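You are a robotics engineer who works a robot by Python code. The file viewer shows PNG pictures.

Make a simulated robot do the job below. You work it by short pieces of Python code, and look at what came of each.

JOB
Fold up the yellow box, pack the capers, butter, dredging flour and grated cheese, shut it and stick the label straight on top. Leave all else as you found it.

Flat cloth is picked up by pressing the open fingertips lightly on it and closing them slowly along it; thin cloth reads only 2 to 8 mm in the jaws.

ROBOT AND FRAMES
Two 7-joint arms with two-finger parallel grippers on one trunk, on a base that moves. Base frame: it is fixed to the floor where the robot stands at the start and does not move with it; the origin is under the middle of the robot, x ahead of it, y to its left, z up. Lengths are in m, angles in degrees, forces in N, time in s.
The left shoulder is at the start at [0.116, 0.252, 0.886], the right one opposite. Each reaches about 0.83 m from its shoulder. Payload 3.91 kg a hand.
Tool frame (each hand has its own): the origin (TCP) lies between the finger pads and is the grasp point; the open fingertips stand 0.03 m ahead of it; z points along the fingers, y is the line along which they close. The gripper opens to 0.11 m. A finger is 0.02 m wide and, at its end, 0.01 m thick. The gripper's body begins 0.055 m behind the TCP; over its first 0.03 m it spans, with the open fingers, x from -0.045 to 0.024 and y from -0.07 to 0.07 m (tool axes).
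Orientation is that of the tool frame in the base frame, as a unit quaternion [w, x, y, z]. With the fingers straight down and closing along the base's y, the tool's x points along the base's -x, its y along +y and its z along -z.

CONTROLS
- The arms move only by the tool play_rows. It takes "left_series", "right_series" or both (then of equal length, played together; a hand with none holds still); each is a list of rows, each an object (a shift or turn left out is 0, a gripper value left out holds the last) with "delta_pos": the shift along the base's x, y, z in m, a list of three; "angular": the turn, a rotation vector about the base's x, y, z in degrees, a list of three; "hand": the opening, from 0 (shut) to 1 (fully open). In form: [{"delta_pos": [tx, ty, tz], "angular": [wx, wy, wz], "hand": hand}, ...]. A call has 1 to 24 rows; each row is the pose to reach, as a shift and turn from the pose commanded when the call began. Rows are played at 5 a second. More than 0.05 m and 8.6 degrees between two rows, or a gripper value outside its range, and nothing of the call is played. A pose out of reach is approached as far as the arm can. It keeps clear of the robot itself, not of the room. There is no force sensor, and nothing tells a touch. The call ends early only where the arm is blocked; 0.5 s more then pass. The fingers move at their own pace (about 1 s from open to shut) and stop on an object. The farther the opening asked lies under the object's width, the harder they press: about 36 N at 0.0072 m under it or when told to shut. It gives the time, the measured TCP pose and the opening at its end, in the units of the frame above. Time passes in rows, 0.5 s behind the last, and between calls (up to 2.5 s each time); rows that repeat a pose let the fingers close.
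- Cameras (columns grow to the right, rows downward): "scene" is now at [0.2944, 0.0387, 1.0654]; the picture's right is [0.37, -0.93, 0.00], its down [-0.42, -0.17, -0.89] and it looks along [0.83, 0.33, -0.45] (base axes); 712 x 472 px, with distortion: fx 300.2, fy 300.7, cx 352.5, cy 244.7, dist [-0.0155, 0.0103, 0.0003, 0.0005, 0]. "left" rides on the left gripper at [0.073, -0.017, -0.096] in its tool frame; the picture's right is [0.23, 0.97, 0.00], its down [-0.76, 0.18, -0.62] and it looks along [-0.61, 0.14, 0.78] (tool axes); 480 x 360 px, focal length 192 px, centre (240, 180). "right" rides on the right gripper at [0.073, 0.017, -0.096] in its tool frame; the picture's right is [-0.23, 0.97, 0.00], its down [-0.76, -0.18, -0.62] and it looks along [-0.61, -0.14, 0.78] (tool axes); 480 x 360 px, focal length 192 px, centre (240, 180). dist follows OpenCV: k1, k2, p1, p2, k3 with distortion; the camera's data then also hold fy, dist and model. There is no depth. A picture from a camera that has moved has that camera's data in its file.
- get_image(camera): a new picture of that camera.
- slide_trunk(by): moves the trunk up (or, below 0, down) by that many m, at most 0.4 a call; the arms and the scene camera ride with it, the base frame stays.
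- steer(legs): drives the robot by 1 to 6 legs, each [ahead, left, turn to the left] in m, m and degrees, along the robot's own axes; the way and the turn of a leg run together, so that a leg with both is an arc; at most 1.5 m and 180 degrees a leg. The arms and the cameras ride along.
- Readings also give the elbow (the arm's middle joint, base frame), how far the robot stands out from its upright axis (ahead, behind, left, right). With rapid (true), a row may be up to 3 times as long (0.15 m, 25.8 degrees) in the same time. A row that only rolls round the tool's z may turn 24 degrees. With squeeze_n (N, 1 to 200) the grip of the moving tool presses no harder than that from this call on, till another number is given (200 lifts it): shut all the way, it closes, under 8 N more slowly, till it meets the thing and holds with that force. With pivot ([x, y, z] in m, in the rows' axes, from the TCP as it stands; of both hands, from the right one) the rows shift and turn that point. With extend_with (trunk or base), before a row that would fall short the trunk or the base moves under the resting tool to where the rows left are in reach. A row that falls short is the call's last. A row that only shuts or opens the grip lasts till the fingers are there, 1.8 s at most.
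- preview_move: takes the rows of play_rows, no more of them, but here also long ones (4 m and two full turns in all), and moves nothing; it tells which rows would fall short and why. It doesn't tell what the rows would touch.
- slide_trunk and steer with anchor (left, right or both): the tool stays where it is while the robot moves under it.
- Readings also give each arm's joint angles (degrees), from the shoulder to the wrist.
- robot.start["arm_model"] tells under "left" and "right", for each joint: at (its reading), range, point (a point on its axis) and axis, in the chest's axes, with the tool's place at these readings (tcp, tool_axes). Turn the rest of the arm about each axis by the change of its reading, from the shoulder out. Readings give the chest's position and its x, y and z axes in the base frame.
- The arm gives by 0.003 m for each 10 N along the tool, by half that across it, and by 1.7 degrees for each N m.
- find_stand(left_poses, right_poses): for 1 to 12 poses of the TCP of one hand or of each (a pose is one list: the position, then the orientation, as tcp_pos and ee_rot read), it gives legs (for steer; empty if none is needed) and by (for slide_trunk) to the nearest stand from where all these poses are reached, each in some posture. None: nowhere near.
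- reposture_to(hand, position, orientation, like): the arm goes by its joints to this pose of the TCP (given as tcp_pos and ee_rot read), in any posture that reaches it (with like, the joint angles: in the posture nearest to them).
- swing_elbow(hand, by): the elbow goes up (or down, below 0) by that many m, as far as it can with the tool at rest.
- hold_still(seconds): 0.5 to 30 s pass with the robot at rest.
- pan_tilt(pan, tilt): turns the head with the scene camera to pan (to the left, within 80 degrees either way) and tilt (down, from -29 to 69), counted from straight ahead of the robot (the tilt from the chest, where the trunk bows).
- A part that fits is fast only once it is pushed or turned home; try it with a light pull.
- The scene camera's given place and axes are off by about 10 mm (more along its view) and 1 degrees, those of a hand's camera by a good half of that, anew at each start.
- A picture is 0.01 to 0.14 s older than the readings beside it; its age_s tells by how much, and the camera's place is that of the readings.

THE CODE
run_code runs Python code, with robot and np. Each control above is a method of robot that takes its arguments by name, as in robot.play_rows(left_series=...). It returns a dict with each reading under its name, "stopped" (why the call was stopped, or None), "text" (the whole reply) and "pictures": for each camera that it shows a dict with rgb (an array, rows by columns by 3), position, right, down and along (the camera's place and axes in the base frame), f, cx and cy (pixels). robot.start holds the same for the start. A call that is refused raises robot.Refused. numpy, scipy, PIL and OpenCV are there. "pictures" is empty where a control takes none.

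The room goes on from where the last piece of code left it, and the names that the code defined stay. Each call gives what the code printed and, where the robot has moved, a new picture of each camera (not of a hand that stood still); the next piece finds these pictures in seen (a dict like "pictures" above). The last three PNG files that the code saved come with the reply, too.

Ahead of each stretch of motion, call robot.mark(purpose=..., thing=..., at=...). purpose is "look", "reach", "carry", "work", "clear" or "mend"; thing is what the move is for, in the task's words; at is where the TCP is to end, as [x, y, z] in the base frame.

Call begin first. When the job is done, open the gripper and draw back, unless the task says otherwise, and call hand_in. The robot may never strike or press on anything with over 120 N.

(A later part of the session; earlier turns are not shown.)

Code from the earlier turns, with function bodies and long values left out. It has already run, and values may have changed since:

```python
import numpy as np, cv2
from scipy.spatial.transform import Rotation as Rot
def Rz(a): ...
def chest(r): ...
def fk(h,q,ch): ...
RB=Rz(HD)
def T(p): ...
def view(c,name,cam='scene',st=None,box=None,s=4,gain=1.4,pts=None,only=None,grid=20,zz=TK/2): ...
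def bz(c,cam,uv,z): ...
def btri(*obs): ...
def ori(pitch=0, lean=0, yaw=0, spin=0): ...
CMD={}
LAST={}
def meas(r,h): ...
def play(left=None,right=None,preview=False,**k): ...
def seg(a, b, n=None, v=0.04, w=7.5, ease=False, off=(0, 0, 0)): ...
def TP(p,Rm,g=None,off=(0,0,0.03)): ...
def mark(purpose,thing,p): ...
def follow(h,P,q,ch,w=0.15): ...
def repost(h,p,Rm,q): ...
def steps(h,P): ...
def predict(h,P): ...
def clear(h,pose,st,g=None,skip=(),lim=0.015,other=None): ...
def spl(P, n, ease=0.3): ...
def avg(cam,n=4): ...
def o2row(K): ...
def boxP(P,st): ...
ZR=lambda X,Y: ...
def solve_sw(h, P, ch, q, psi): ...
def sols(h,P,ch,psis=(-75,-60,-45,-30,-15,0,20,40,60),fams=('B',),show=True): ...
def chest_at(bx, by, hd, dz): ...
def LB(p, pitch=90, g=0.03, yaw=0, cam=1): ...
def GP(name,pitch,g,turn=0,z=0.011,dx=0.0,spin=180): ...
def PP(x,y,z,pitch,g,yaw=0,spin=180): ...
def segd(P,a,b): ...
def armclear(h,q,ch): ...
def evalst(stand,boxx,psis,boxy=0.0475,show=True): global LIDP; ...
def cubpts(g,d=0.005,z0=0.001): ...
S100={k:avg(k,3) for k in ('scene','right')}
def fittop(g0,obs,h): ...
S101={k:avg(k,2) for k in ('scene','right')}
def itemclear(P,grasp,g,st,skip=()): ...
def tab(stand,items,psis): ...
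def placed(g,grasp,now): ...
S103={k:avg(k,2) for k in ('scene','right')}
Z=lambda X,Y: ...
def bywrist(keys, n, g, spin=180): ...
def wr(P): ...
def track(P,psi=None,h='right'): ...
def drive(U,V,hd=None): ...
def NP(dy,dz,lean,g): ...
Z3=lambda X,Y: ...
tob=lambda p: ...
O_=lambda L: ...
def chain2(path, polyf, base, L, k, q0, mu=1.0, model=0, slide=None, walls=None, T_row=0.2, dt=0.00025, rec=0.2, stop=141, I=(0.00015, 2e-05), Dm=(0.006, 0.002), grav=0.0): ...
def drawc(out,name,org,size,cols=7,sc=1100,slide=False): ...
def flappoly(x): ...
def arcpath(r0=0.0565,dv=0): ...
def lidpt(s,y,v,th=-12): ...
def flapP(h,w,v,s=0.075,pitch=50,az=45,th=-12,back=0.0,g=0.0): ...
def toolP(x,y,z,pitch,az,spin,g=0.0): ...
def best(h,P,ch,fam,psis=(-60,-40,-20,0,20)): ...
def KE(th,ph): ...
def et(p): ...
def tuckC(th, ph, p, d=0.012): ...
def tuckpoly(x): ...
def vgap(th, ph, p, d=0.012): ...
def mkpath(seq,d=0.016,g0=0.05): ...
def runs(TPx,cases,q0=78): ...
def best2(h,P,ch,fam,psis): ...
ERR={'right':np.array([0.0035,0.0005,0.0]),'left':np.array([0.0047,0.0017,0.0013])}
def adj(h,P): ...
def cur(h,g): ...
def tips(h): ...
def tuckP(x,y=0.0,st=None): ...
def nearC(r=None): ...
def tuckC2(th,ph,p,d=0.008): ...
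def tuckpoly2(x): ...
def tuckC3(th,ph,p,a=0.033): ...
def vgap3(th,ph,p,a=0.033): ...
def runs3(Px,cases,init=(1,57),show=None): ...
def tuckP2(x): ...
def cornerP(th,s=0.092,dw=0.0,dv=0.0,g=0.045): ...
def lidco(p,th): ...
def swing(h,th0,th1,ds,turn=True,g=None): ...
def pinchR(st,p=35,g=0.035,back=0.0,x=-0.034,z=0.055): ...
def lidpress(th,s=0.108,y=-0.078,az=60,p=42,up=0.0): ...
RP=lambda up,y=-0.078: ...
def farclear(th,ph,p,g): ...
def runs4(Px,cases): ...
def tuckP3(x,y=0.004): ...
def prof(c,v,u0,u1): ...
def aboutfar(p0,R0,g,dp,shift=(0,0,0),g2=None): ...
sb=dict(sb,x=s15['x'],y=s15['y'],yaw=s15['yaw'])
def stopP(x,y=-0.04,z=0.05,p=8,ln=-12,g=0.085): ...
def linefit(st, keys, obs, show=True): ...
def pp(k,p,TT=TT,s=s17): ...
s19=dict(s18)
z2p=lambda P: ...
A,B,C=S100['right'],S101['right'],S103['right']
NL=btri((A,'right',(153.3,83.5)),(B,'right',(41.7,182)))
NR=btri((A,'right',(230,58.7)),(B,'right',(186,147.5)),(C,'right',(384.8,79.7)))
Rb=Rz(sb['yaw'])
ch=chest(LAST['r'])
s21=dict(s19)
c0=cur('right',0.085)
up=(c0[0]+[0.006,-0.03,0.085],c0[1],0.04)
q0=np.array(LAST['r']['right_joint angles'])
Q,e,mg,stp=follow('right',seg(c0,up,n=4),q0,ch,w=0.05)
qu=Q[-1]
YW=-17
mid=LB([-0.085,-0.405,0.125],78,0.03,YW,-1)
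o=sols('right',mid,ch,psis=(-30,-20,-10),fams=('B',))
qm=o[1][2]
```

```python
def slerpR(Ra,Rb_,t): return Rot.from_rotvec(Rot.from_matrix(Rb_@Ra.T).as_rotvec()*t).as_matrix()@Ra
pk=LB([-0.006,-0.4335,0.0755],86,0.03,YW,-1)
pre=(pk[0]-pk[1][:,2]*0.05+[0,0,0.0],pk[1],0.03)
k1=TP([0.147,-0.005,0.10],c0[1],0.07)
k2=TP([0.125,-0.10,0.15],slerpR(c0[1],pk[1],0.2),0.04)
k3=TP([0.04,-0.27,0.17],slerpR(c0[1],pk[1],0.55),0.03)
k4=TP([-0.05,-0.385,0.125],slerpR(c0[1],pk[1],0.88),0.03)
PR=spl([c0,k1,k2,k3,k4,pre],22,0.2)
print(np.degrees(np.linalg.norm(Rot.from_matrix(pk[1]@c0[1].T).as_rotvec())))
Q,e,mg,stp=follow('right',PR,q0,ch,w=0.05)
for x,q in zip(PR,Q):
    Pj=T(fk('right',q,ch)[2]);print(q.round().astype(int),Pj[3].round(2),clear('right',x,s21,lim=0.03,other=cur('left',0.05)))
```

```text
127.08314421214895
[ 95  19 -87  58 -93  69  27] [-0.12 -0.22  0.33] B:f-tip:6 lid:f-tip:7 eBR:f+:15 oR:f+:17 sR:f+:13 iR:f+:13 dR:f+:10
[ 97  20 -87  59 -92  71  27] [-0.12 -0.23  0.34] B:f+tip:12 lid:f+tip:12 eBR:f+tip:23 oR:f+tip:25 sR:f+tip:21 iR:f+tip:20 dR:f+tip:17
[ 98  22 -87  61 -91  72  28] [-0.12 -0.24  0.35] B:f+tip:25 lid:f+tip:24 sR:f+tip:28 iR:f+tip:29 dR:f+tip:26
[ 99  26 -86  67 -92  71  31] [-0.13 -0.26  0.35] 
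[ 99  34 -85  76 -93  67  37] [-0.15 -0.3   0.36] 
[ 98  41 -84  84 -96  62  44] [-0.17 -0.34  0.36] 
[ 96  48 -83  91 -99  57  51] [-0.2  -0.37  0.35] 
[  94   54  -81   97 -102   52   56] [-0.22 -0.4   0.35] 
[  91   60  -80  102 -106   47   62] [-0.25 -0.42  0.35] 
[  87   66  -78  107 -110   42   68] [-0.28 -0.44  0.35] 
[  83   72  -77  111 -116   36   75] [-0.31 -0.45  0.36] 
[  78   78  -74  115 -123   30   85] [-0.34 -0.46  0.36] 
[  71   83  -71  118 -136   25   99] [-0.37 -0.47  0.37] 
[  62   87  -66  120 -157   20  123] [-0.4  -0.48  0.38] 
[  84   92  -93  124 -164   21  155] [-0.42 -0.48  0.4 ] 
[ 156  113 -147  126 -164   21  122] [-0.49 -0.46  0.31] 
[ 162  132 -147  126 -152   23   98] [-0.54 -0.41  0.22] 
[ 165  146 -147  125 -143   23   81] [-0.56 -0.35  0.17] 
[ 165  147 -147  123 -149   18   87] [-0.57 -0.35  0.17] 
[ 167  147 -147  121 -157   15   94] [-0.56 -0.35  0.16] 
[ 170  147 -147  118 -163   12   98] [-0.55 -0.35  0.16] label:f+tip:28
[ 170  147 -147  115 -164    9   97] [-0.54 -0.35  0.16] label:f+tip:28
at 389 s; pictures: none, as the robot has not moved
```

```python
def jsim(h,qa,qb,st,g=0.03,lim=0.05,other=None,n=11):
    for t in np.linspace(0,1,n):
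        q=qa+(qb-qa)*t;p,Rm,Pj=fk(h,q,ch);p=T(p);Rm=RB.T@Rm;Pj=T(Pj)
        print(' ',round(t,2),'tip',(p+Rm[:,2]*.03).round(3),'pitch',round(np.degrees(np.arccos(-Rm[2,2]))),'el',Pj[3].round(2),'wr',Pj[5].round(2),clear(h,(p,Rm,g),st,lim=lim,other=other))
mid=(pk[0]-pk[1][:,2]*0.065+[0,0,0.025],LB([0,0,0],82,0.03,YW,-1)[1],0.03)
o=sols('right',mid,ch,psis=(-25,-15),fams=('B',));qm=o[0][2]
for tipX,f in (([0.11,-0.17,0.16],0.0),([0.08,-0.25,0.16],0.1)):
    X=TP(tipX,slerpR(c0[1],pk[1],f),0.03)
    PX=spl([c0,k1,X],9,0.3);Q,e,mg,stp=follow('right',PX,q0,ch,w=0.05);print(tipX,Q[-1].round(),e)
    jsim('right',Q[-1],qm,s21)
```

```text
-25 B [-20.  34.  20. 119. -39. -20. -10.] mg 25 elbow [-0.58 -0.35  0.18] wrist [-0.28 -0.35  0.13]
-15 B [-23.  42.  16. 119. -49. -27.   6.] mg 25 elbow [-0.57 -0.38  0.21] wrist [-0.28 -0.35  0.13]
[0.11, -0.17, 0.16] [103.  46. -86.  77. -85.  77.  20.] 2.787375565090879e-06
  0.0 tip [ 0.11 -0.17  0.16] pitch 14 el [-0.18 -0.36  0.38] wr [ 0.09 -0.22  0.37] 
  0.1 tip [ 0.095 -0.087  0.135] pitch 31 el [-0.19 -0.36  0.33] wr [ 0.07 -0.2   0.32] 
  0.2 tip [ 0.08  -0.025  0.132] pitch 47 el [-0.21 -0.35  0.29] wr [ 0.05 -0.18  0.28] lid:f+tip:40 sR:f+tip:50 dR:f+tip:47
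  0.3 tip [0.071 0.009 0.144] pitch 63 el [-0.23 -0.35  0.24] wr [ 0.03 -0.18  0.24] lid:f+tip:47 sR:rail:49 dR:rail:48
  0.4 tip [0.071 0.012 0.159] pitch 77 el [-0.27 -0.35  0.2 ] wr [-0.   -0.19  0.21] F:rail:44 lid:rail:36 tuck:rail:38 eFR:rail:48 oR:rail:45 sR:rail:42 iR:rail:43 dR:rail:38
  0.5 tip [ 0.075 -0.015  0.169] pitch 87 el [-0.31 -0.35  0.17] wr [-0.04 -0.2   0.18] F:rail:37 lid:rail:32 tuck:rail:33 eFR:rail:42 oR:rail:39 sR:rail:37 iR:rail:38 dR:rail:35
  0.6 tip [ 0.078 -0.07   0.167] pitch 93 el [-0.36 -0.35  0.15] wr [-0.08 -0.23  0.16] F:rail:34 lid:rail:37 tuck:rail:39 eFR:rail:37 oR:rail:34 sR:rail:34 iR:rail:38 dR:rail:40
  0.7 tip [ 0.07  -0.146  0.153] pitch 94 el [-0.42 -0.35  0.14] wr [-0.12 -0.25  0.14] 
  0.8 tip [ 0.044 -0.234  0.133] pitch 92 el [-0.47 -0.35  0.14] wr [-0.17 -0.29  0.13] label:cam:42
  0.9 tip [-0.003 -0.326  0.113] pitch 87 el [-0.53 -0.35  0.15] wr [-0.22 -0.32  0.12] disp:f+tip:42
  1.0 tip [-0.068 -0.414  0.103] pitch 82 el [-0.58 -0.35  0.18] wr [-0.28 -0.35  0.13] label:f+tip:44
[0.08, -0.25, 0.16] [ 97.  63. -81.  88. -84.  68.  21.] 2.181777981787194e-06
  0.0 tip [ 0.08 -0.25  0.16] pitch 23 el [-0.26 -0.43  0.37] wr [ 0.03 -0.32  0.36] 
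  0.1 tip [ 0.08  -0.172  0.148] pitch 36 el [-0.26 -0.42  0.34] wr [ 0.02 -0.29  0.33] 
  0.2 tip [ 0.076 -0.109  0.15 ] pitch 50 el [-0.26 -0.41  0.3 ] wr [ 0.01 -0.26  0.29] 
  0.3 tip [ 0.071 -0.068  0.161] pitch 63 el [-0.28 -0.4   0.26] wr [-0.01 -0.25  0.26] 
  0.4 tip [ 0.07  -0.054  0.175] pitch 75 el [-0.3  -0.39  0.23] wr [-0.03 -0.24  0.23] 
  0.5 tip [ 0.071 -0.067  0.185] pitch 85 el [-0.33 -0.39  0.2 ] wr [-0.06 -0.24  0.2 ] 
  0.6 tip [ 0.072 -0.107  0.184] pitch 91 el [-0.37 -0.38  0.17] wr [-0.09 -0.25  0.18] 
  0.7 tip [ 0.064 -0.168  0.172] pitch 94 el [-0.42 -0.37  0.16] wr [-0.13 -0.27  0.16] 
  0.8 tip [ 0.041 -0.245  0.15 ] pitch 92 el [-0.47 -0.36  0.15] wr [-0.17 -0.3   0.14] label:cam:46
  0.9 tip [-0.003 -0.329  0.124] pitch 88 el [-0.53 -0.36  0.16] wr [-0.22 -0.32  0.13] disp:f+tip:44
  1.0 tip [-0.068 -0.414  0.103] pitch 82 el [-0.58 -0.35  0.18] wr [-0.28 -0.35  0.13] label:f+tip:44
at 389 s; pictures: none, as the robot has not moved
```

```python
def tipq(h,q):
    p,Rm,Pj=fk(h,q,ch);return T(p)+(RB.T@Rm)[:,2]*.03,T(Pj)
def plen(h,qa,qb,n=9):
    X=np.array([tipq(h,qa+(qb-qa)*t)[0] for t in np.linspace(0,1,n)]);return np.linalg.norm(np.diff(X,axis=0),axis=1).sum(),X
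out=[]
for tipX,f1 in (([0.145,-0.03,0.13],0.0),([0.13,-0.10,0.15],0.1),([0.11,-0.17,0.16],0.2),([0.10,-0.15,0.17],0.35)):
    X=TP(tipX,slerpR(c0[1],pk[1],f1),0.03);PX=spl([c0,k1,X],10,0.3);qx=follow('right',PX,q0,ch,w=0.05)[0][-1]
    l0=np.linalg.norm(np.array(tipX)-[0.14,0.01,0.04])
    l,Xs=plen('right',qx,qm);print(tipX,f1,qx.round(),'direct',round(l0+l,3),'zmin',Xs[:,2].min().round(3),'ymax',Xs[:,1].max().round(3))
    for tip2 in ([0.06,-0.22,0.16],[0.03,-0.28,0.15]):
        for f in (0.45,0.6,0.75):
            X2=TP(tip2,slerpR(c0[1],pk[1],f),0.03)
            for psi,fm,x,mg,Pj in sols('right',X2,ch,psis=(-35,-20),fams=('A','B'),show=False):
                la,Xa=plen('right',qx,x);lb,Xb=plen('right',x,qm)
                out.append((round(l0+la+lb,3),tipX,f1,tip2,f,psi,x.round().tolist(),round(min(Xa[:,2].min(),Xb[:,2].min()),3),round(np.abs(x-qx).max()+np.abs(x-qm).max())))
out.sort(key=lambda o:o[0])
for o in out[:12]: print(o)
```

```text
[0.145, -0.03, 0.13] 0.0 [101.  26. -87.  64. -89.  74.  27.] direct 0.828 zmin 0.096 ymax 0.105
[0.13, -0.1, 0.15] 0.1 [ 99.  43. -84.  82. -92.  66.  36.] direct 0.819 zmin 0.103 ymax 0.036
[0.11, -0.17, 0.16] 0.2 [ 95.  58. -80.  94. -94.  57.  42.] direct 0.827 zmin 0.103 ymax -0.021
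[0.1, -0.15, 0.17] 0.35 [  90.   63.  -79.  108. -113.   44.   73.] direct 0.81 zmin 0.103 ymax -0.021
(np.float64(0.656), [0.1, -0.15, 0.17], 0.35, [0.03, -0.28, 0.15], 0.6, -20, [3.0, 59.0, 5.0, 121.0, -138.0, 33.0, 83.0], np.float64(0.103), 186)
(np.float64(0.658), [0.1, -0.15, 0.17], 0.35, [0.03, -0.28, 0.15], 0.45, -20, [13.0, 64.0, 3.0, 115.0, -113.0, 46.0, 54.0], np.float64(0.103), 156)
(np.float64(0.673), [0.11, -0.17, 0.16], 0.2, [0.03, -0.28, 0.15], 0.6, -20, [3.0, 59.0, 5.0, 121.0, -138.0, 33.0, 83.0], np.float64(0.103), 191)
(np.float64(0.674), [0.11, -0.17, 0.16], 0.2, [0.03, -0.28, 0.15], 0.45, -20, [13.0, 64.0, 3.0, 115.0, -113.0, 46.0, 54.0], np.float64(0.103), 158)
(np.float64(0.677), [0.1, -0.15, 0.17], 0.35, [0.06, -0.22, 0.16], 0.6, -20, [24.0, 61.0, -17.0, 122.0, -153.0, 39.0, 101.0], np.float64(0.103), 180)
(np.float64(0.68), [0.1, -0.15, 0.17], 0.35, [0.06, -0.22, 0.16], 0.45, -20, [33.0, 64.0, -19.0, 116.0, -123.0, 47.0, 69.0], np.float64(0.103), 145)
(np.float64(0.691), [0.13, -0.1, 0.15], 0.1, [0.03, -0.28, 0.15], 0.45, -20, [13.0, 64.0, 3.0, 115.0, -113.0, 46.0, 54.0], np.float64(0.103), 161)
(np.float64(0.693), [0.1, -0.15, 0.17], 0.35, [0.03, -0.28, 0.15], 0.45, -35, [15.0, 51.0, 10.0, 115.0, -116.0, 58.0, 47.0], np.float64(0.103), 167)
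(np.float64(0.694), [0.13, -0.1, 0.15], 0.1, [0.03, -0.28, 0.15], 0.6, -20, [3.0, 59.0, 5.0, 121.0, -138.0, 33.0, 83.0], np.float64(0.094), 195)
(np.float64(0.694), [0.11, -0.17, 0.16], 0.2, [0.06, -0.22, 0.16], 0.45, -20, [33.0, 64.0, -19.0, 116.0, -123.0, 47.0, 69.0], np.float64(0.103), 146)
(np.float64(0.697), [0.11, -0.17, 0.16], 0.2, [0.06, -0.22, 0.16], 0.6, -20, [24.0, 61.0, -17.0, 122.0, -153.0, 39.0, 101.0], np.float64(0.103), 185)
(np.float64(0.698), [0.1, -0.15, 0.17], 0.35, [0.06, -0.22, 0.16], 0.45, -35, [29.0, 52.0, -6.0, 116.0, -125.0, 58.0, 59.0], np.float64(0.103), 159)
at 389 s; pictures: none, as the robot has not moved
```

```python
cL=cur('left',0.05)
def LP(p,pitch=8,g=0.02,lean=0): return boxP(TP(p,ori(pitch,lean,0,90),g),sb)
print((Rb.T@cL[1]).round(2));print(ori(22,0,0,90).round(2))
Lw=LP([0.005,0.15,0.15],10,0.02)
kL=(cL[0]+Rb@[-0.003,0.02,0.04],cL[1],0.045)
PL=spl([cL,kL,Lw],10,0.4)
X=TP([0.11,-0.17,0.16],slerpR(c0[1],pk[1],0.2),0.03)
k1=TP([0.150,0.003,0.095],c0[1],0.08)
PX=spl([c0,k1,X],10,0.4)
predict('left',adj('left',PL));predict('right',adj('right',PX))
for a,b in zip(PL,PX): print(clear('left',a,s21,lim=0.02,other=b),'||',clear('right',b,s21,lim=0.012))
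print(steps('left',adj('left',PL)),steps('right',adj('right',PX)))
```

```text
[[-0.    0.93  0.37]
 [ 1.    0.    0.01]
 [ 0.01  0.37 -0.93]]
[[-0.    0.93  0.37]
 [ 1.    0.    0.  ]
 [-0.    0.37 -0.93]]
left err 0.0 margin [ 63.  21.  52.  45.  87.  21. 161.] step 4.0 end [107.  21. -94.  95.  77. -84.  -6.] elbow end [-0.14  0.46  0.39] y range 0.32 0.46
right err 0.0 margin [ 70.  42.  60.  49.  70.  43. 129.] step 7.0 end [ 95.  59. -80.  95. -94.  57.  43.] elbow end [-0.24 -0.41  0.36] y range -0.41 -0.22
F:f-tip:19 || B:f-tip:6 lid:f-tip:7 dR:f+:10
 || 
 || 
 || 
 || 
 || 
 || 
 || 
 || 
 || 
(np.float64(0.024), np.float64(2.3)) (np.float64(0.034), np.float64(4.9))
at 389 s; pictures: none, as the robot has not moved
```

```python
mark('reach','label',pk[0])
r=play(left=adj('left',PL),right=adj('right',PX))
S151={k:avg(k,4) for k in ('scene','left','right')}
view(S151['scene'],'a.png','scene',s21,(230,190,420,340),5.5,1.4,only=('lid','F','sL','sR'),zz=0)
view(S151['left'],'b.png','left',None,None,2.4,1.4)
```

```text
t 391.3 stopped None
  left tcp [0.0217 0.1843 0.1796] tip [0.0273 0.1847 0.1501] err mm [4.1 3.7 2.5] deg [-0.9 -0.8 -0.3] gap 0.0197 
     q [91.2, 20.7, -73.9, 95.2, 63.8, -97.6, -12.4] elbow [-0.15  0.45  0.32]
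  right tcp [ 0.0963 -0.1798  0.1834] tip [ 0.1076 -0.1692  0.1577] err mm [ 2.7  2.4 -2.3] deg [-0.   0.1 -0.1] gap 0.0307 
     q [94.3, 57.9, -80.1, 93.8, -93.8, 57.1, 42.4] elbow [-0.24 -0.41  0.36]
at 391 s; pictures: scene, right, left, a.png, b.png
```

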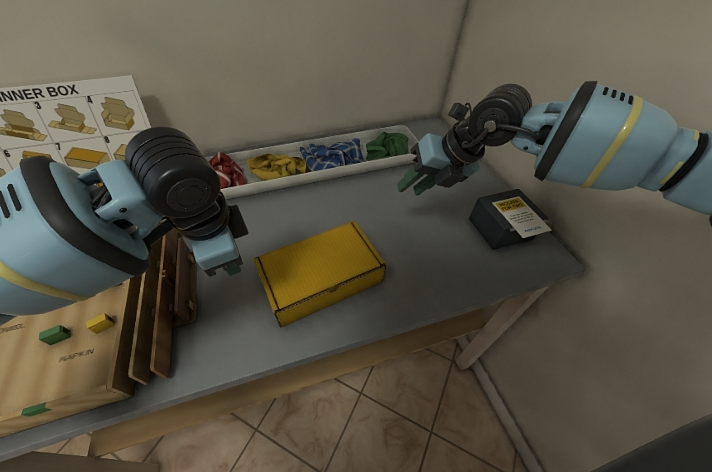

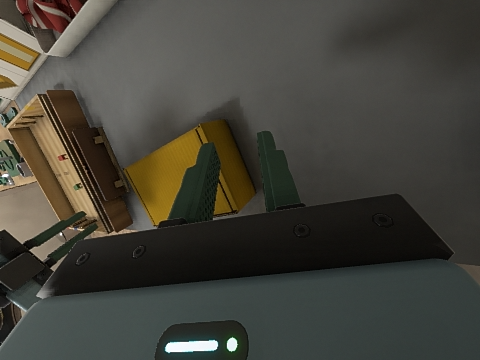

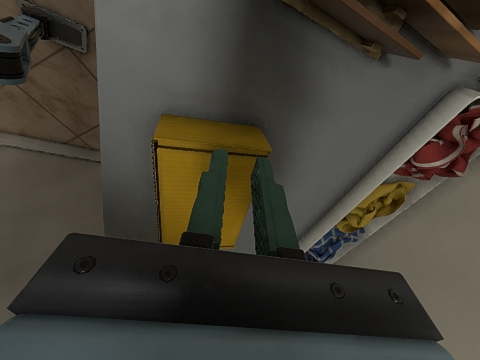

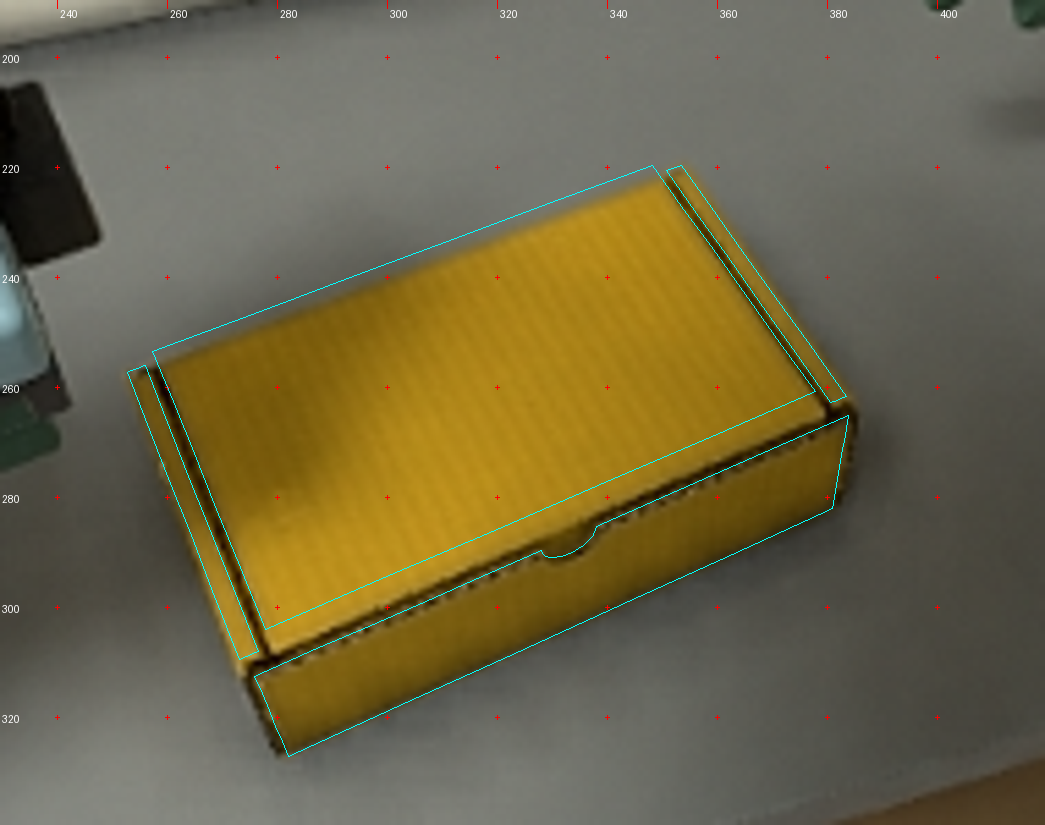

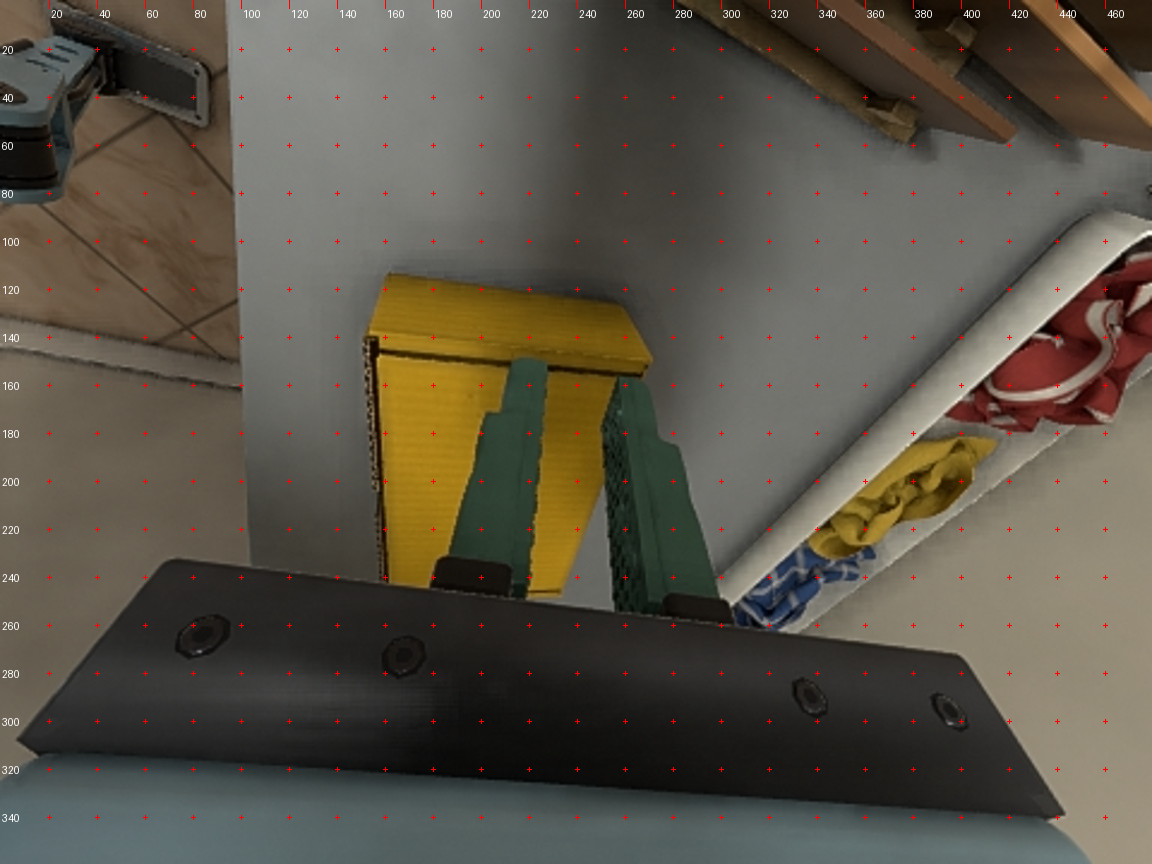

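```python
ch=chest(LAST['r'])
X2=TP([0.03,-0.28,0.15],slerpR(c0[1],pk[1],0.45),0.03)
q2=sols('right',X2,ch,psis=(-20,),fams=('A',))[0][2]
qm=sols('right',mid,ch,psis=(-18,),fams=('B',))[0][2]
jsim('right',np.array(LAST['r']['right_joint angles']),q2,s21,n=6);jsim('right',q2,qm,s21,n=7)
```

```text
-20 A [  12.   64.    3.  115. -113.   46.   54.] mg 29 elbow [-0.42 -0.45  0.26] wrist [-0.13 -0.35  0.29]
-18 B [-22.  40.  17. 119. -47. -25.   2.] mg 25 elbow [-0.58 -0.37  0.2 ] wrist [-0.28 -0.35  0.13]
  0.0 tip [ 0.109 -0.171  0.158] pitch 31 el [-0.24 -0.41  0.36] wr [ 0.03 -0.25  0.35] 
  0.2 tip [ 0.094 -0.157  0.144] pitch 37 el [-0.26 -0.42  0.32] wr [ 0.   -0.25  0.32] 
  0.4 tip [ 0.081 -0.166  0.137] pitch 43 el [-0.29 -0.42  0.28] wr [-0.02 -0.27  0.3 ] 
  0.6 tip [ 0.067 -0.194  0.135] pitch 47 el [-0.33 -0.43  0.26] wr [-0.06 -0.3   0.29] 
  0.8 tip [ 0.05  -0.234  0.139] pitch 50 el [-0.38 -0.44  0.25] wr [-0.09 -0.33  0.28] 
  1.0 tip [ 0.03 -0.28  0.15] pitch 52 el [-0.42 -0.45  0.26] wr [-0.13 -0.35  0.29] 
  0.0 tip [ 0.03 -0.28  0.15] pitch 52 el [-0.42 -0.45  0.26] wr [-0.13 -0.35  0.29] 
  0.17 tip [ 0.023 -0.246  0.156] pitch 64 el [-0.44 -0.44  0.24] wr [-0.14 -0.35  0.25] 
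  0.33 tip [ 0.018 -0.239  0.168] pitch 75 el [-0.46 -0.43  0.22] wr [-0.16 -0.35  0.22] 
  0.5 tip [ 0.013 -0.259  0.175] pitch 84 el [-0.49 -0.41  0.21] wr [-0.19 -0.35  0.2 ] 
  0.67 tip [ 0.001 -0.301  0.169] pitch 89 el [-0.52 -0.4   0.2 ] wr [-0.21 -0.35  0.17] 
  0.83 tip [-0.024 -0.356  0.144] pitch 88 el [-0.55 -0.39  0.2 ] wr [-0.24 -0.35  0.15] 
  1.0 tip [-0.068 -0.414  0.103] pitch 82 el [-0.58 -0.37  0.2 ] wr [-0.28 -0.35  0.13] label:f+tip:44
at 391 s; pictures: none, as the robot has not moved
```

```python
q2=sols('right',X2,ch,psis=(-30,),fams=('A',))[0][2]
mark('reach','label',pk[0])
r=repost('right',X2[0],X2[1],q2)
if not r['stopped'] and abs(np.array(r['right_joint angles'])-q2).max()<25:
    r=repost('right',mid[0],mid[1],qm)
S152={k:avg(k,4) for k in ('scene','right')}
view(S152['right'],'a.png','right',None,None,2.4,1.6,pts=[[-0.0225,-0.395,0.0755],[-0.0225,-0.472,0.0755],[0.092,-0.394,0.0755],[0.092,-0.471,0.0755],[0.002,-0.384,0.0755],[0.002,-0.484,0.0755]])
```

```text
-30 A [  14.   55.    8.  115. -115.   54.   49.] mg 29 elbow [-0.42 -0.42  0.22] wrist [-0.13 -0.35  0.29]
t 394.9 stopped None
  left tcp [0.0213 0.1841 0.1794] tip [0.0269 0.1846 0.1499] err mm [3.7 3.6 2.3] deg [-0.7 -0.9 -0.3] gap 0.0197 
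     q [92.1, 20.9, -74.8, 95.5, 64.4, -97.1, -11.8] elbow [-0.14  0.46  0.32]
  right tcp [ 0.0087 -0.2899  0.1688] tip [ 0.03   -0.2798  0.1503] err mm [0.1 0.1 0.3] deg [ 0.2 -0.   0.2] gap 0.0307 
     q [14.3, 55.6, 8.0, 115.1, -114.2, 54.1, 49.1] elbow [-0.42 -0.43  0.22]
t 397.6 stopped None
  left tcp [0.022  0.1838 0.1782] tip [0.0276 0.1844 0.1487] err mm [4.3 3.3 1.1] deg [-0.7 -0.9 -0.3] gap 0.0197 
     q [91.9, 20.8, -74.9, 95.3, 64.3, -97.0, -11.9] elbow [-0.14  0.46  0.32]
  right tcp [-0.0963 -0.4068  0.108 ] tip [-0.0679 -0.4154  0.1037] err mm [ 0.3 -1.   0.9] deg [0.1 0.1 0.1] gap 0.0307 
     q [-21.6, 38.7, 18.2, 118.9, -44.7, -23.3, -1.0] elbow [-0.58 -0.37  0.19]
at 398 s; pictures: scene, right, a.png
```

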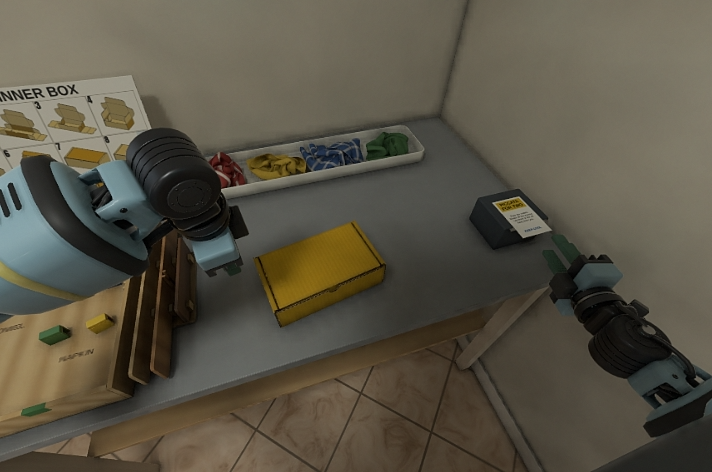

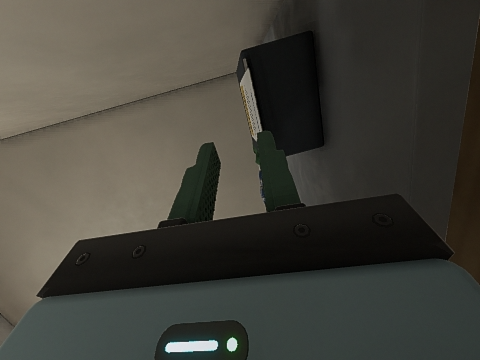

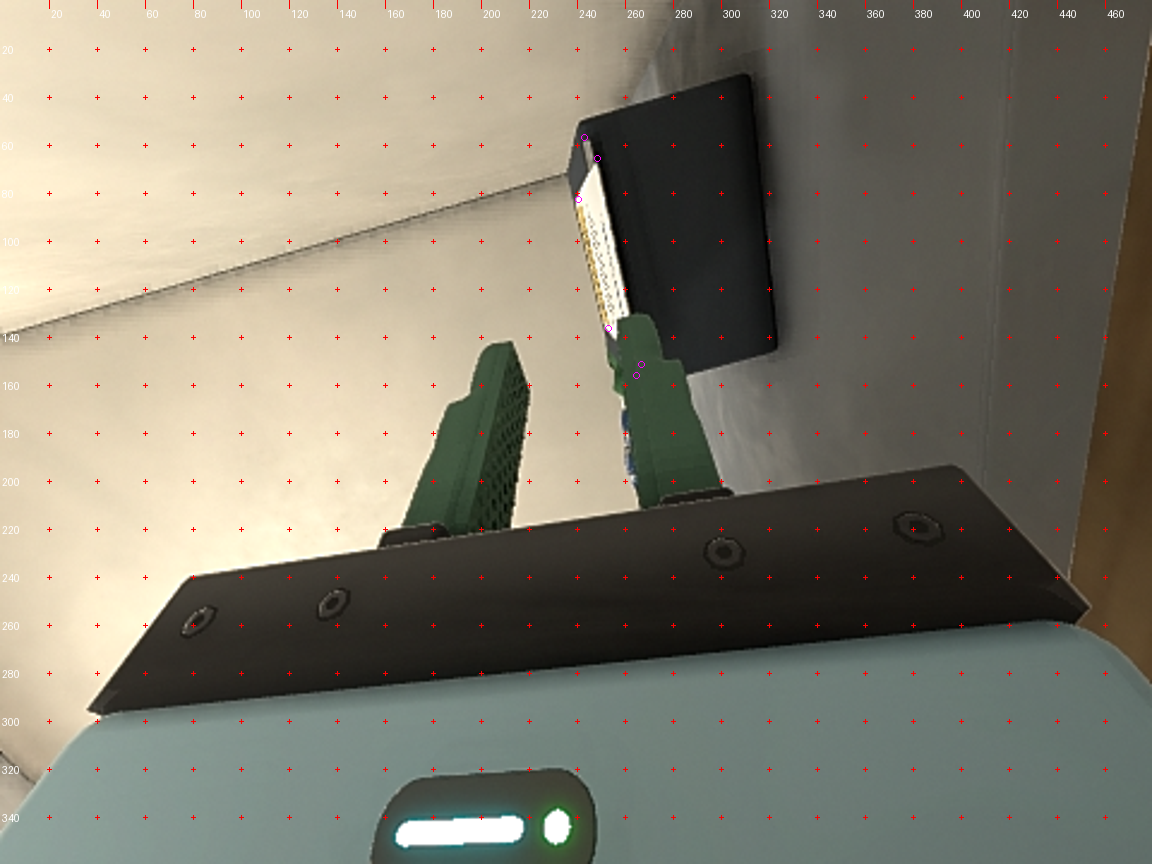

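```python
ERR['right']=np.array([0.0008,-0.0005,0.0005])
pk=LB([-0.0055,-0.4335,0.0753],89,0.024,YW,-1)
k=(pk[0]-pk[1][:,2]*0.03+[0,0,0.003],pk[1],0.028)
P=spl([cur('right',0.03),k,pk],7,0.6)
predict('right',adj('right',P))
for x in P: print(clear('right',x,s21,lim=0.025))
mark('reach','label',pk[0])
r=play(right=adj('right',P))
S153={k:avg(k,4) for k in ('scene','right')}
view(S153['right'],'a.png','right',None,(140,0,330,230),4.5,1.6,pts=[[-0.0225,-0.395,0.0755],[-0.0225,-0.472,0.0755],[0.092,-0.394,0.0755],[0.092,-0.471,0.0755],[0.002,-0.384,0.0755],[0.002,-0.484,0.0755]])
view(S153['scene'],'b.png','scene',None,(450,170,620,310),6,1.6)
```

```text
right err 0.0 margin [ 47.  44. 124.  28. 100.  95. 171.] step 7.0 end [ -1.  23.  21. 101. -63.  -4.   1.] elbow end [-0.51 -0.29  0.11] y range -0.35 -0.28


label:f+tip:18
label:f+tip:9 table:rail:22
label:f+tip:8 table:rail:20
disp:f+tip:18 label:f+tip:8 table:rail:19
disp:f+tip:11 label:f+:7 table:rail:19
t 399.5 stopped None
  left tcp [0.0211 0.184  0.1782] tip [0.0267 0.1845 0.1487] err mm [3.4 3.5 1.1] deg [-0.7 -0.9 -0.3] gap 0.0197 
     q [91.9, 20.8, -74.9, 95.4, 64.3, -97.0, -11.9] elbow [-0.15  0.46  0.32]
  right tcp [-0.0348 -0.4216  0.0763] tip [-0.006  -0.4303  0.0758] err mm [0.2 2.6 1. ] deg [-0.2 -0.1  0.2] gap 0.0246 
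     q [-1.0, 23.0, 20.3, 101.3, -63.3, -4.6, 0.8] elbow [-0.52 -0.29  0.11]
at 399 s; pictures: scene, right, a.png, b.png
```

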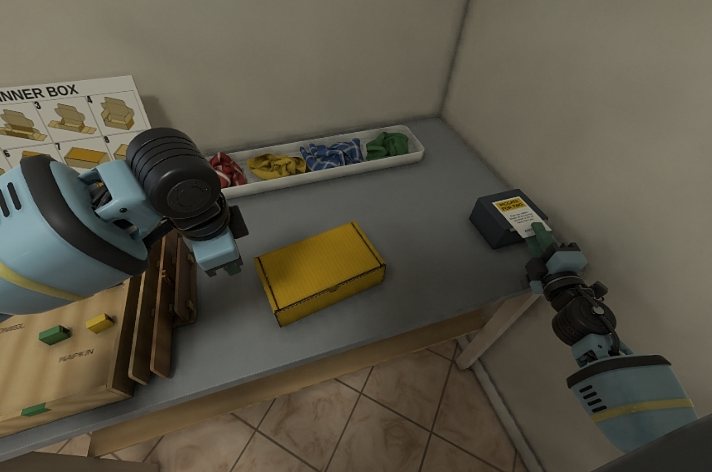

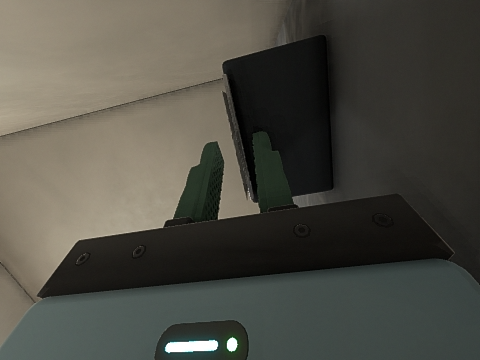

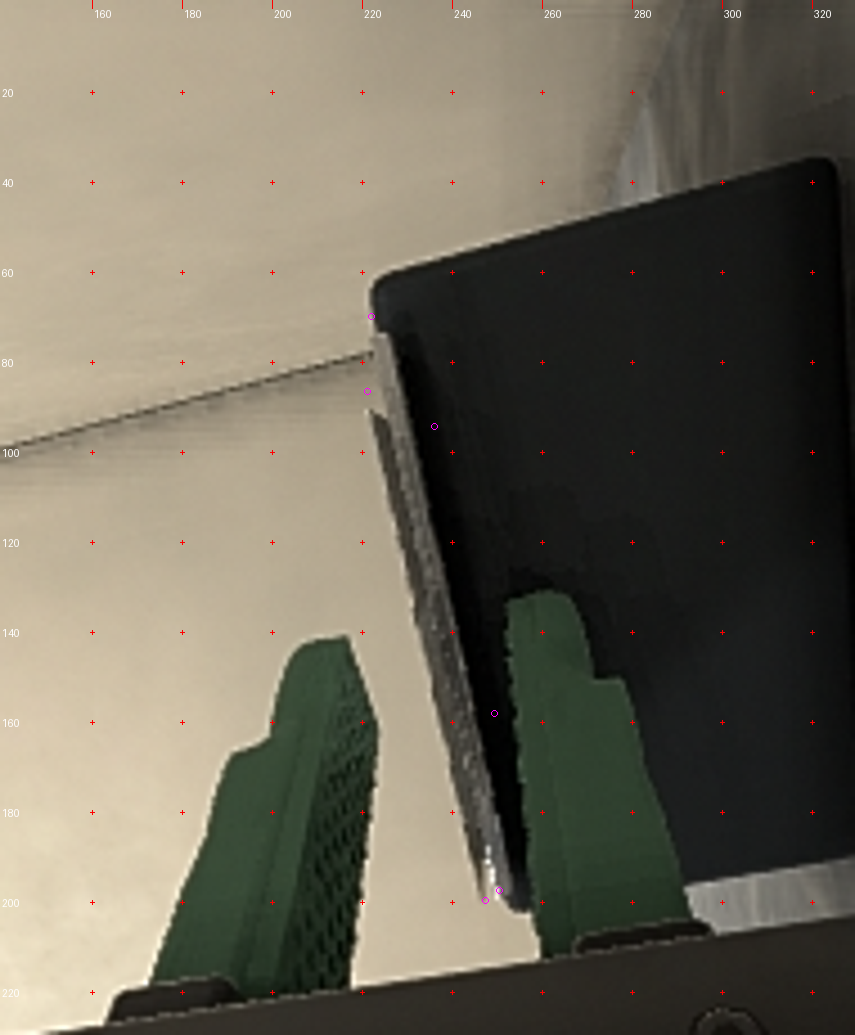

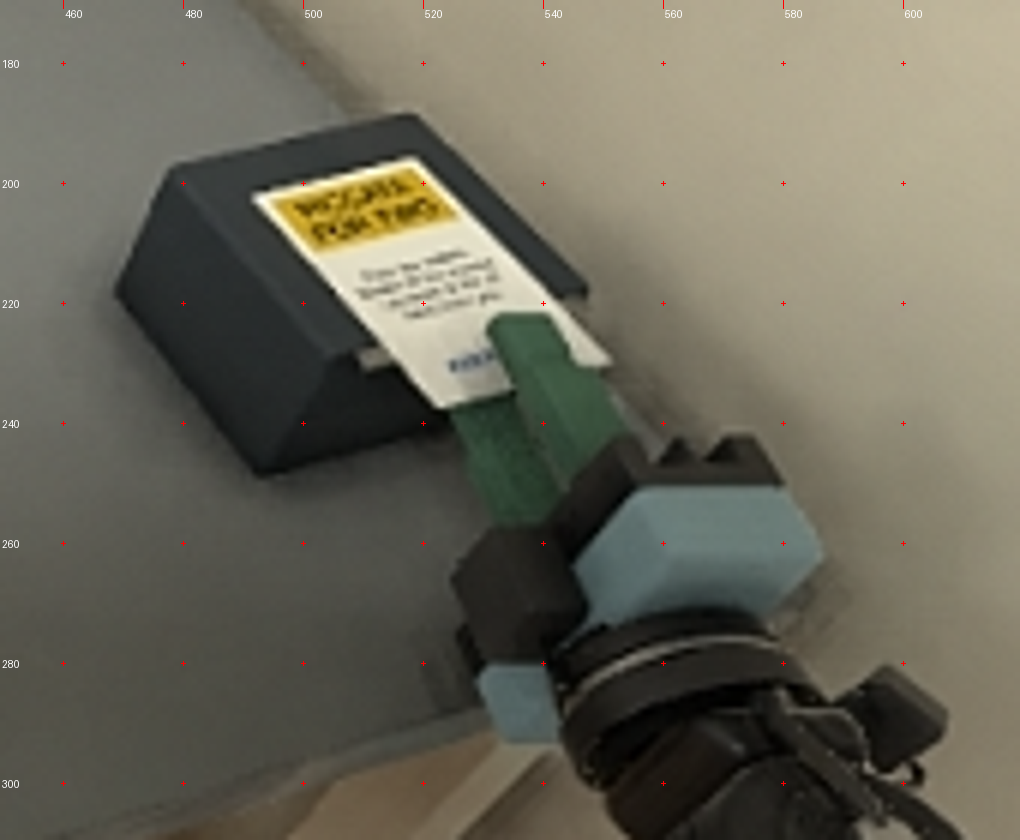

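```python
D=S153['right']
print('NR',btri((A,'right',(230,58.7)),(B,'right',(186,147.5)),(C,'right',(384.8,79.7)),(D,'right',(221.5,90.5))))
print('NR BD',btri((B,'right',(186,147.5)),(D,'right',(221.5,90.5))),'NL',btri((B,'right',(41.7,182)),(D,'right',(246.5,200))))
c1=(CMD['right'][0],CMD['right'][1],0.0)
mark('reach','label',pk[0])
r=play(right=[c1])
GRIP=meas(r,'right')
S154={k:avg(k,4) for k in ('scene','right')}
Pp=[(c1[0]+d,c1[1],0.0) for d in ([-0.003,0,0.002],[-0.008,0,0.007],[-0.016,0,0.016])]
mark('carry','label',Pp[-1][0])
r=play(right=Pp)
S155={k:avg(k,4) for k in ('scene','right')}
view(S154['scene'],'c.png','scene',None,(450,170,620,310),6,1.6)
view(S155['right'],'a.png','right',None,(140,0,340,230),4.5,1.6)
view(S155['scene'],'b.png','scene',None,(450,170,620,310),6,1.6)
```

```text
NR (array([-0.0217, -0.4714,  0.0759]), array([0.0009, 0.0012, 0.0002, 0.0015]))
NR BD (array([-0.0226, -0.4709,  0.0754]), array([0.0011, 0.0011])) NL (array([-0.0234, -0.3955,  0.076 ]), array([0.0002, 0.0002]))
t 400.6 stopped None
  left tcp [0.0209 0.1846 0.1782] tip [0.0265 0.1851 0.1487] err mm [3.2 4.1 1.1] deg [-0.8 -1.  -0.3] gap 0.0197 
     q [91.9, 20.8, -74.9, 95.4, 64.3, -97.0, -11.9] elbow [-0.15  0.46  0.32]
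  right tcp [-0.0347 -0.4215  0.0767] tip [-0.006  -0.4302  0.0764] err mm [0.3 2.7 1.4] deg [-0.2 -0.5  0.2] gap 0.0003 
     q [-0.6, 22.1, 21.0, 101.1, -63.9, -3.4, 0.6] elbow [-0.51 -0.29  0.11]
t 401.6 stopped None
  left tcp [0.0212 0.184  0.1783] tip [0.0268 0.1845 0.1488] err mm [3.5 3.4 1.2] deg [-0.7 -0.9 -0.3] gap 0.0197 
     q [92.0, 20.8, -74.9, 95.4, 64.3, -97.0, -11.9] elbow [-0.15  0.46  0.32]
  right tcp [-0.0515 -0.4251  0.0899] tip [-0.0228 -0.4338  0.0894] err mm [-0.6 -0.9 -1.4] deg [-0.1  0.1  0.3] gap 0.0003 
     q [-5.4, 25.8, 20.5, 105.3, -60.5, -7.3, 1.6] elbow [-0.53 -0.3   0.12]
at 402 s; pictures: scene, right, c.png, a.png, b.png
```

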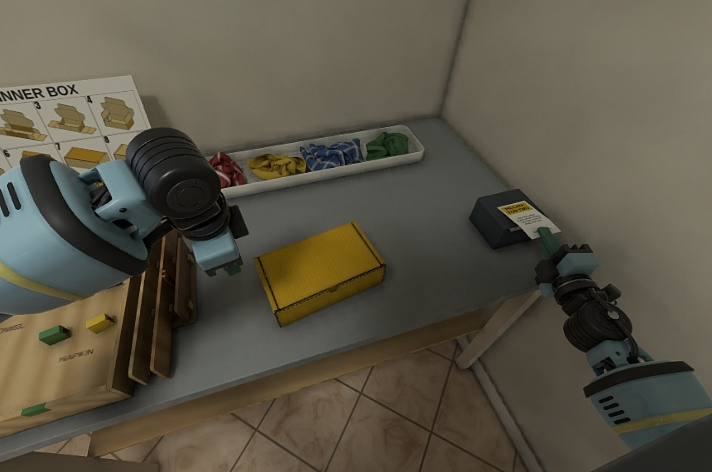

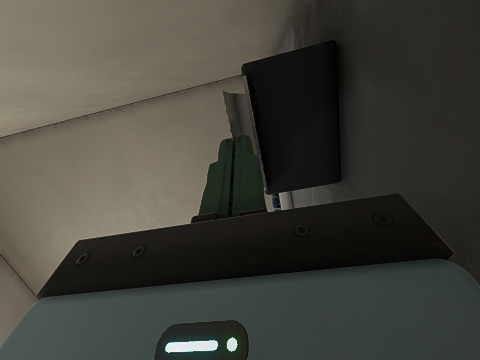

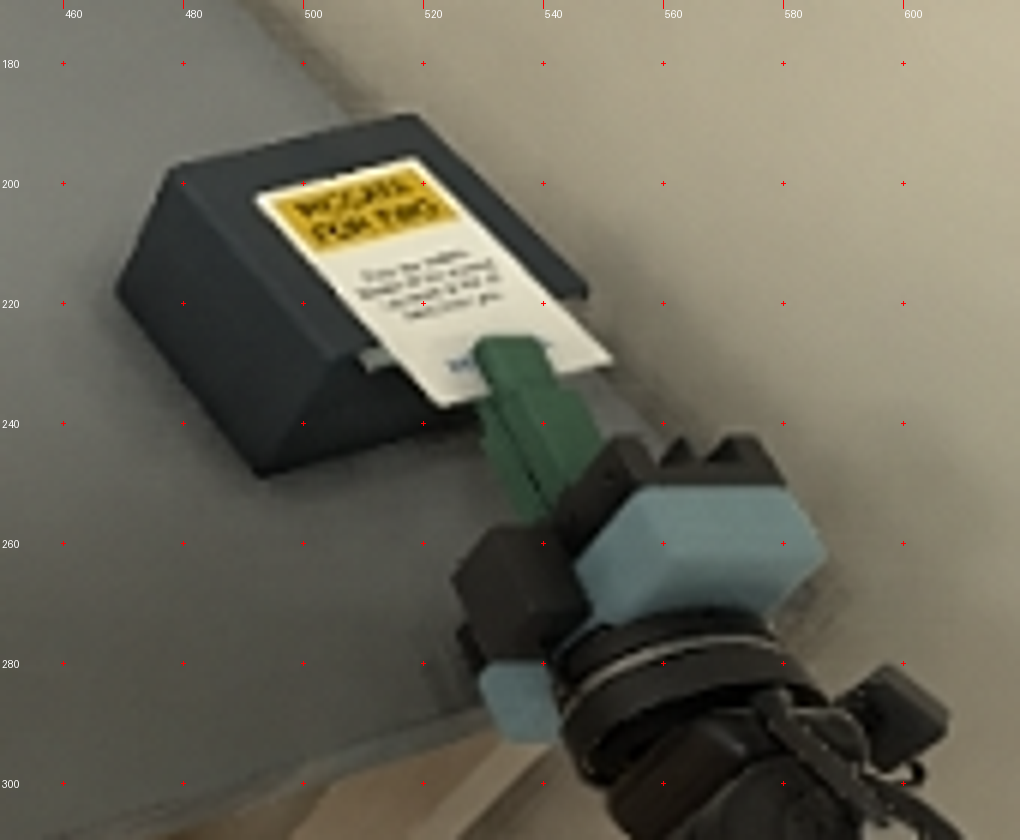

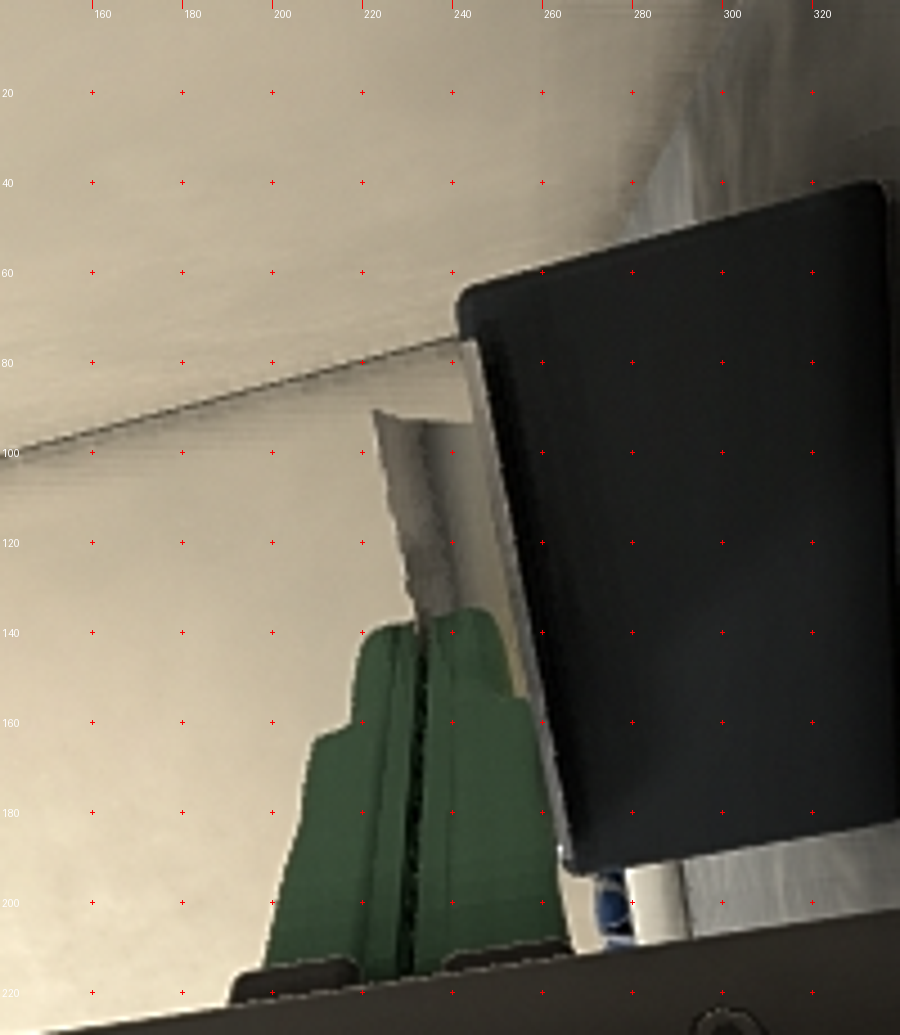

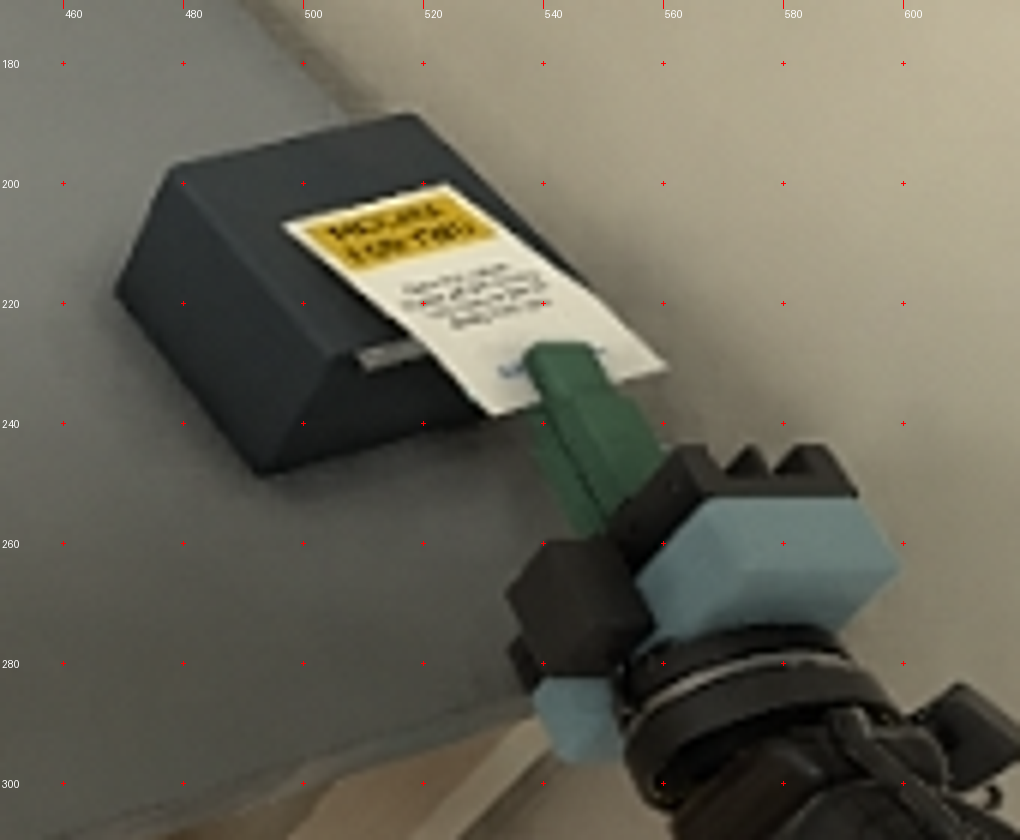

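```python
ERR['right']=np.array([0.0,0.0,0.0])
c2=cur('right',0.0)
K=[c2,LB([-0.028,-0.425,0.135],89,0.0,YW,-1),LB([-0.02,-0.36,0.175],89,0.0,YW+2,-1),LB([0.0,-0.2,0.18],89,0.0,YW+7,-1),LB([0.012,-0.06,0.175],89,0.0,YW+10,-1)]
P=spl(K,20,0.5)
predict('right',P);print(steps('right',P))
r=play(right=P,preview=True)
print([clear('right',x,s21,lim=0.03,other=cur('left',0.02)) for x in P])
```

```text
right err 0.0 margin [ 52.  40. 113.  12. 107.  61. 141.] step 5.0 end [ 17.  17. -34. 126. -56. -54. -31.] elbow end [-0.43 -0.23  0.08] y range -0.38 -0.23
(np.float64(0.027), np.float64(0.9))
every row is in reach
['label:f+tip:20', '', '', '', '', '', '', '', '', '', '', '', '', '', '', '', '', '', '', '']
at 402 s; pictures: scene
```

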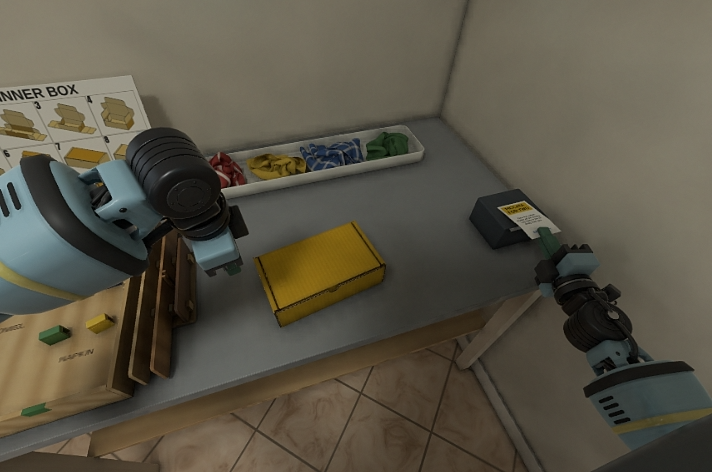

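```python
P=spl(K[:3]+[LB([0.0,-0.19,0.175],89,0.0,YW+7,-1)],15,0.6)
mark('carry','label',boxP(LB([-0.039,-0.017,0.10],89,0.0,YW,-1),sb)[0])
r=play(right=P)
S156={k:avg(k,4) for k in ('scene','right','left')}
view(S156['right'],'a.png','right',None,(140,0,400,240),4,1.6)
view(S156['scene'],'b.png','scene',None,(330,160,520,320),6,1.6)
```

```text
t 405.1 stopped None
  left tcp [0.021  0.1839 0.1783] tip [0.0266 0.1845 0.1488] err mm [3.4 3.4 1.2] deg [-0.7 -0.9 -0.3] gap 0.0197 
     q [92.0, 20.8, -74.9, 95.4, 64.3, -97.0, -11.9] elbow [-0.15  0.46  0.32]
  right tcp [-0.0303 -0.1845  0.1761] tip [-0.0007 -0.1897  0.1756] err mm [-0.8  0.3  0.6] deg [-0.2 -0.   0.1] gap 0.0002 
     q [6.7, 32.7, -17.9, 131.4, -47.0, -48.7, -22.4] elbow [-0.47 -0.32  0.12]
at 405 s; pictures: scene, right, a.png, b.png
```

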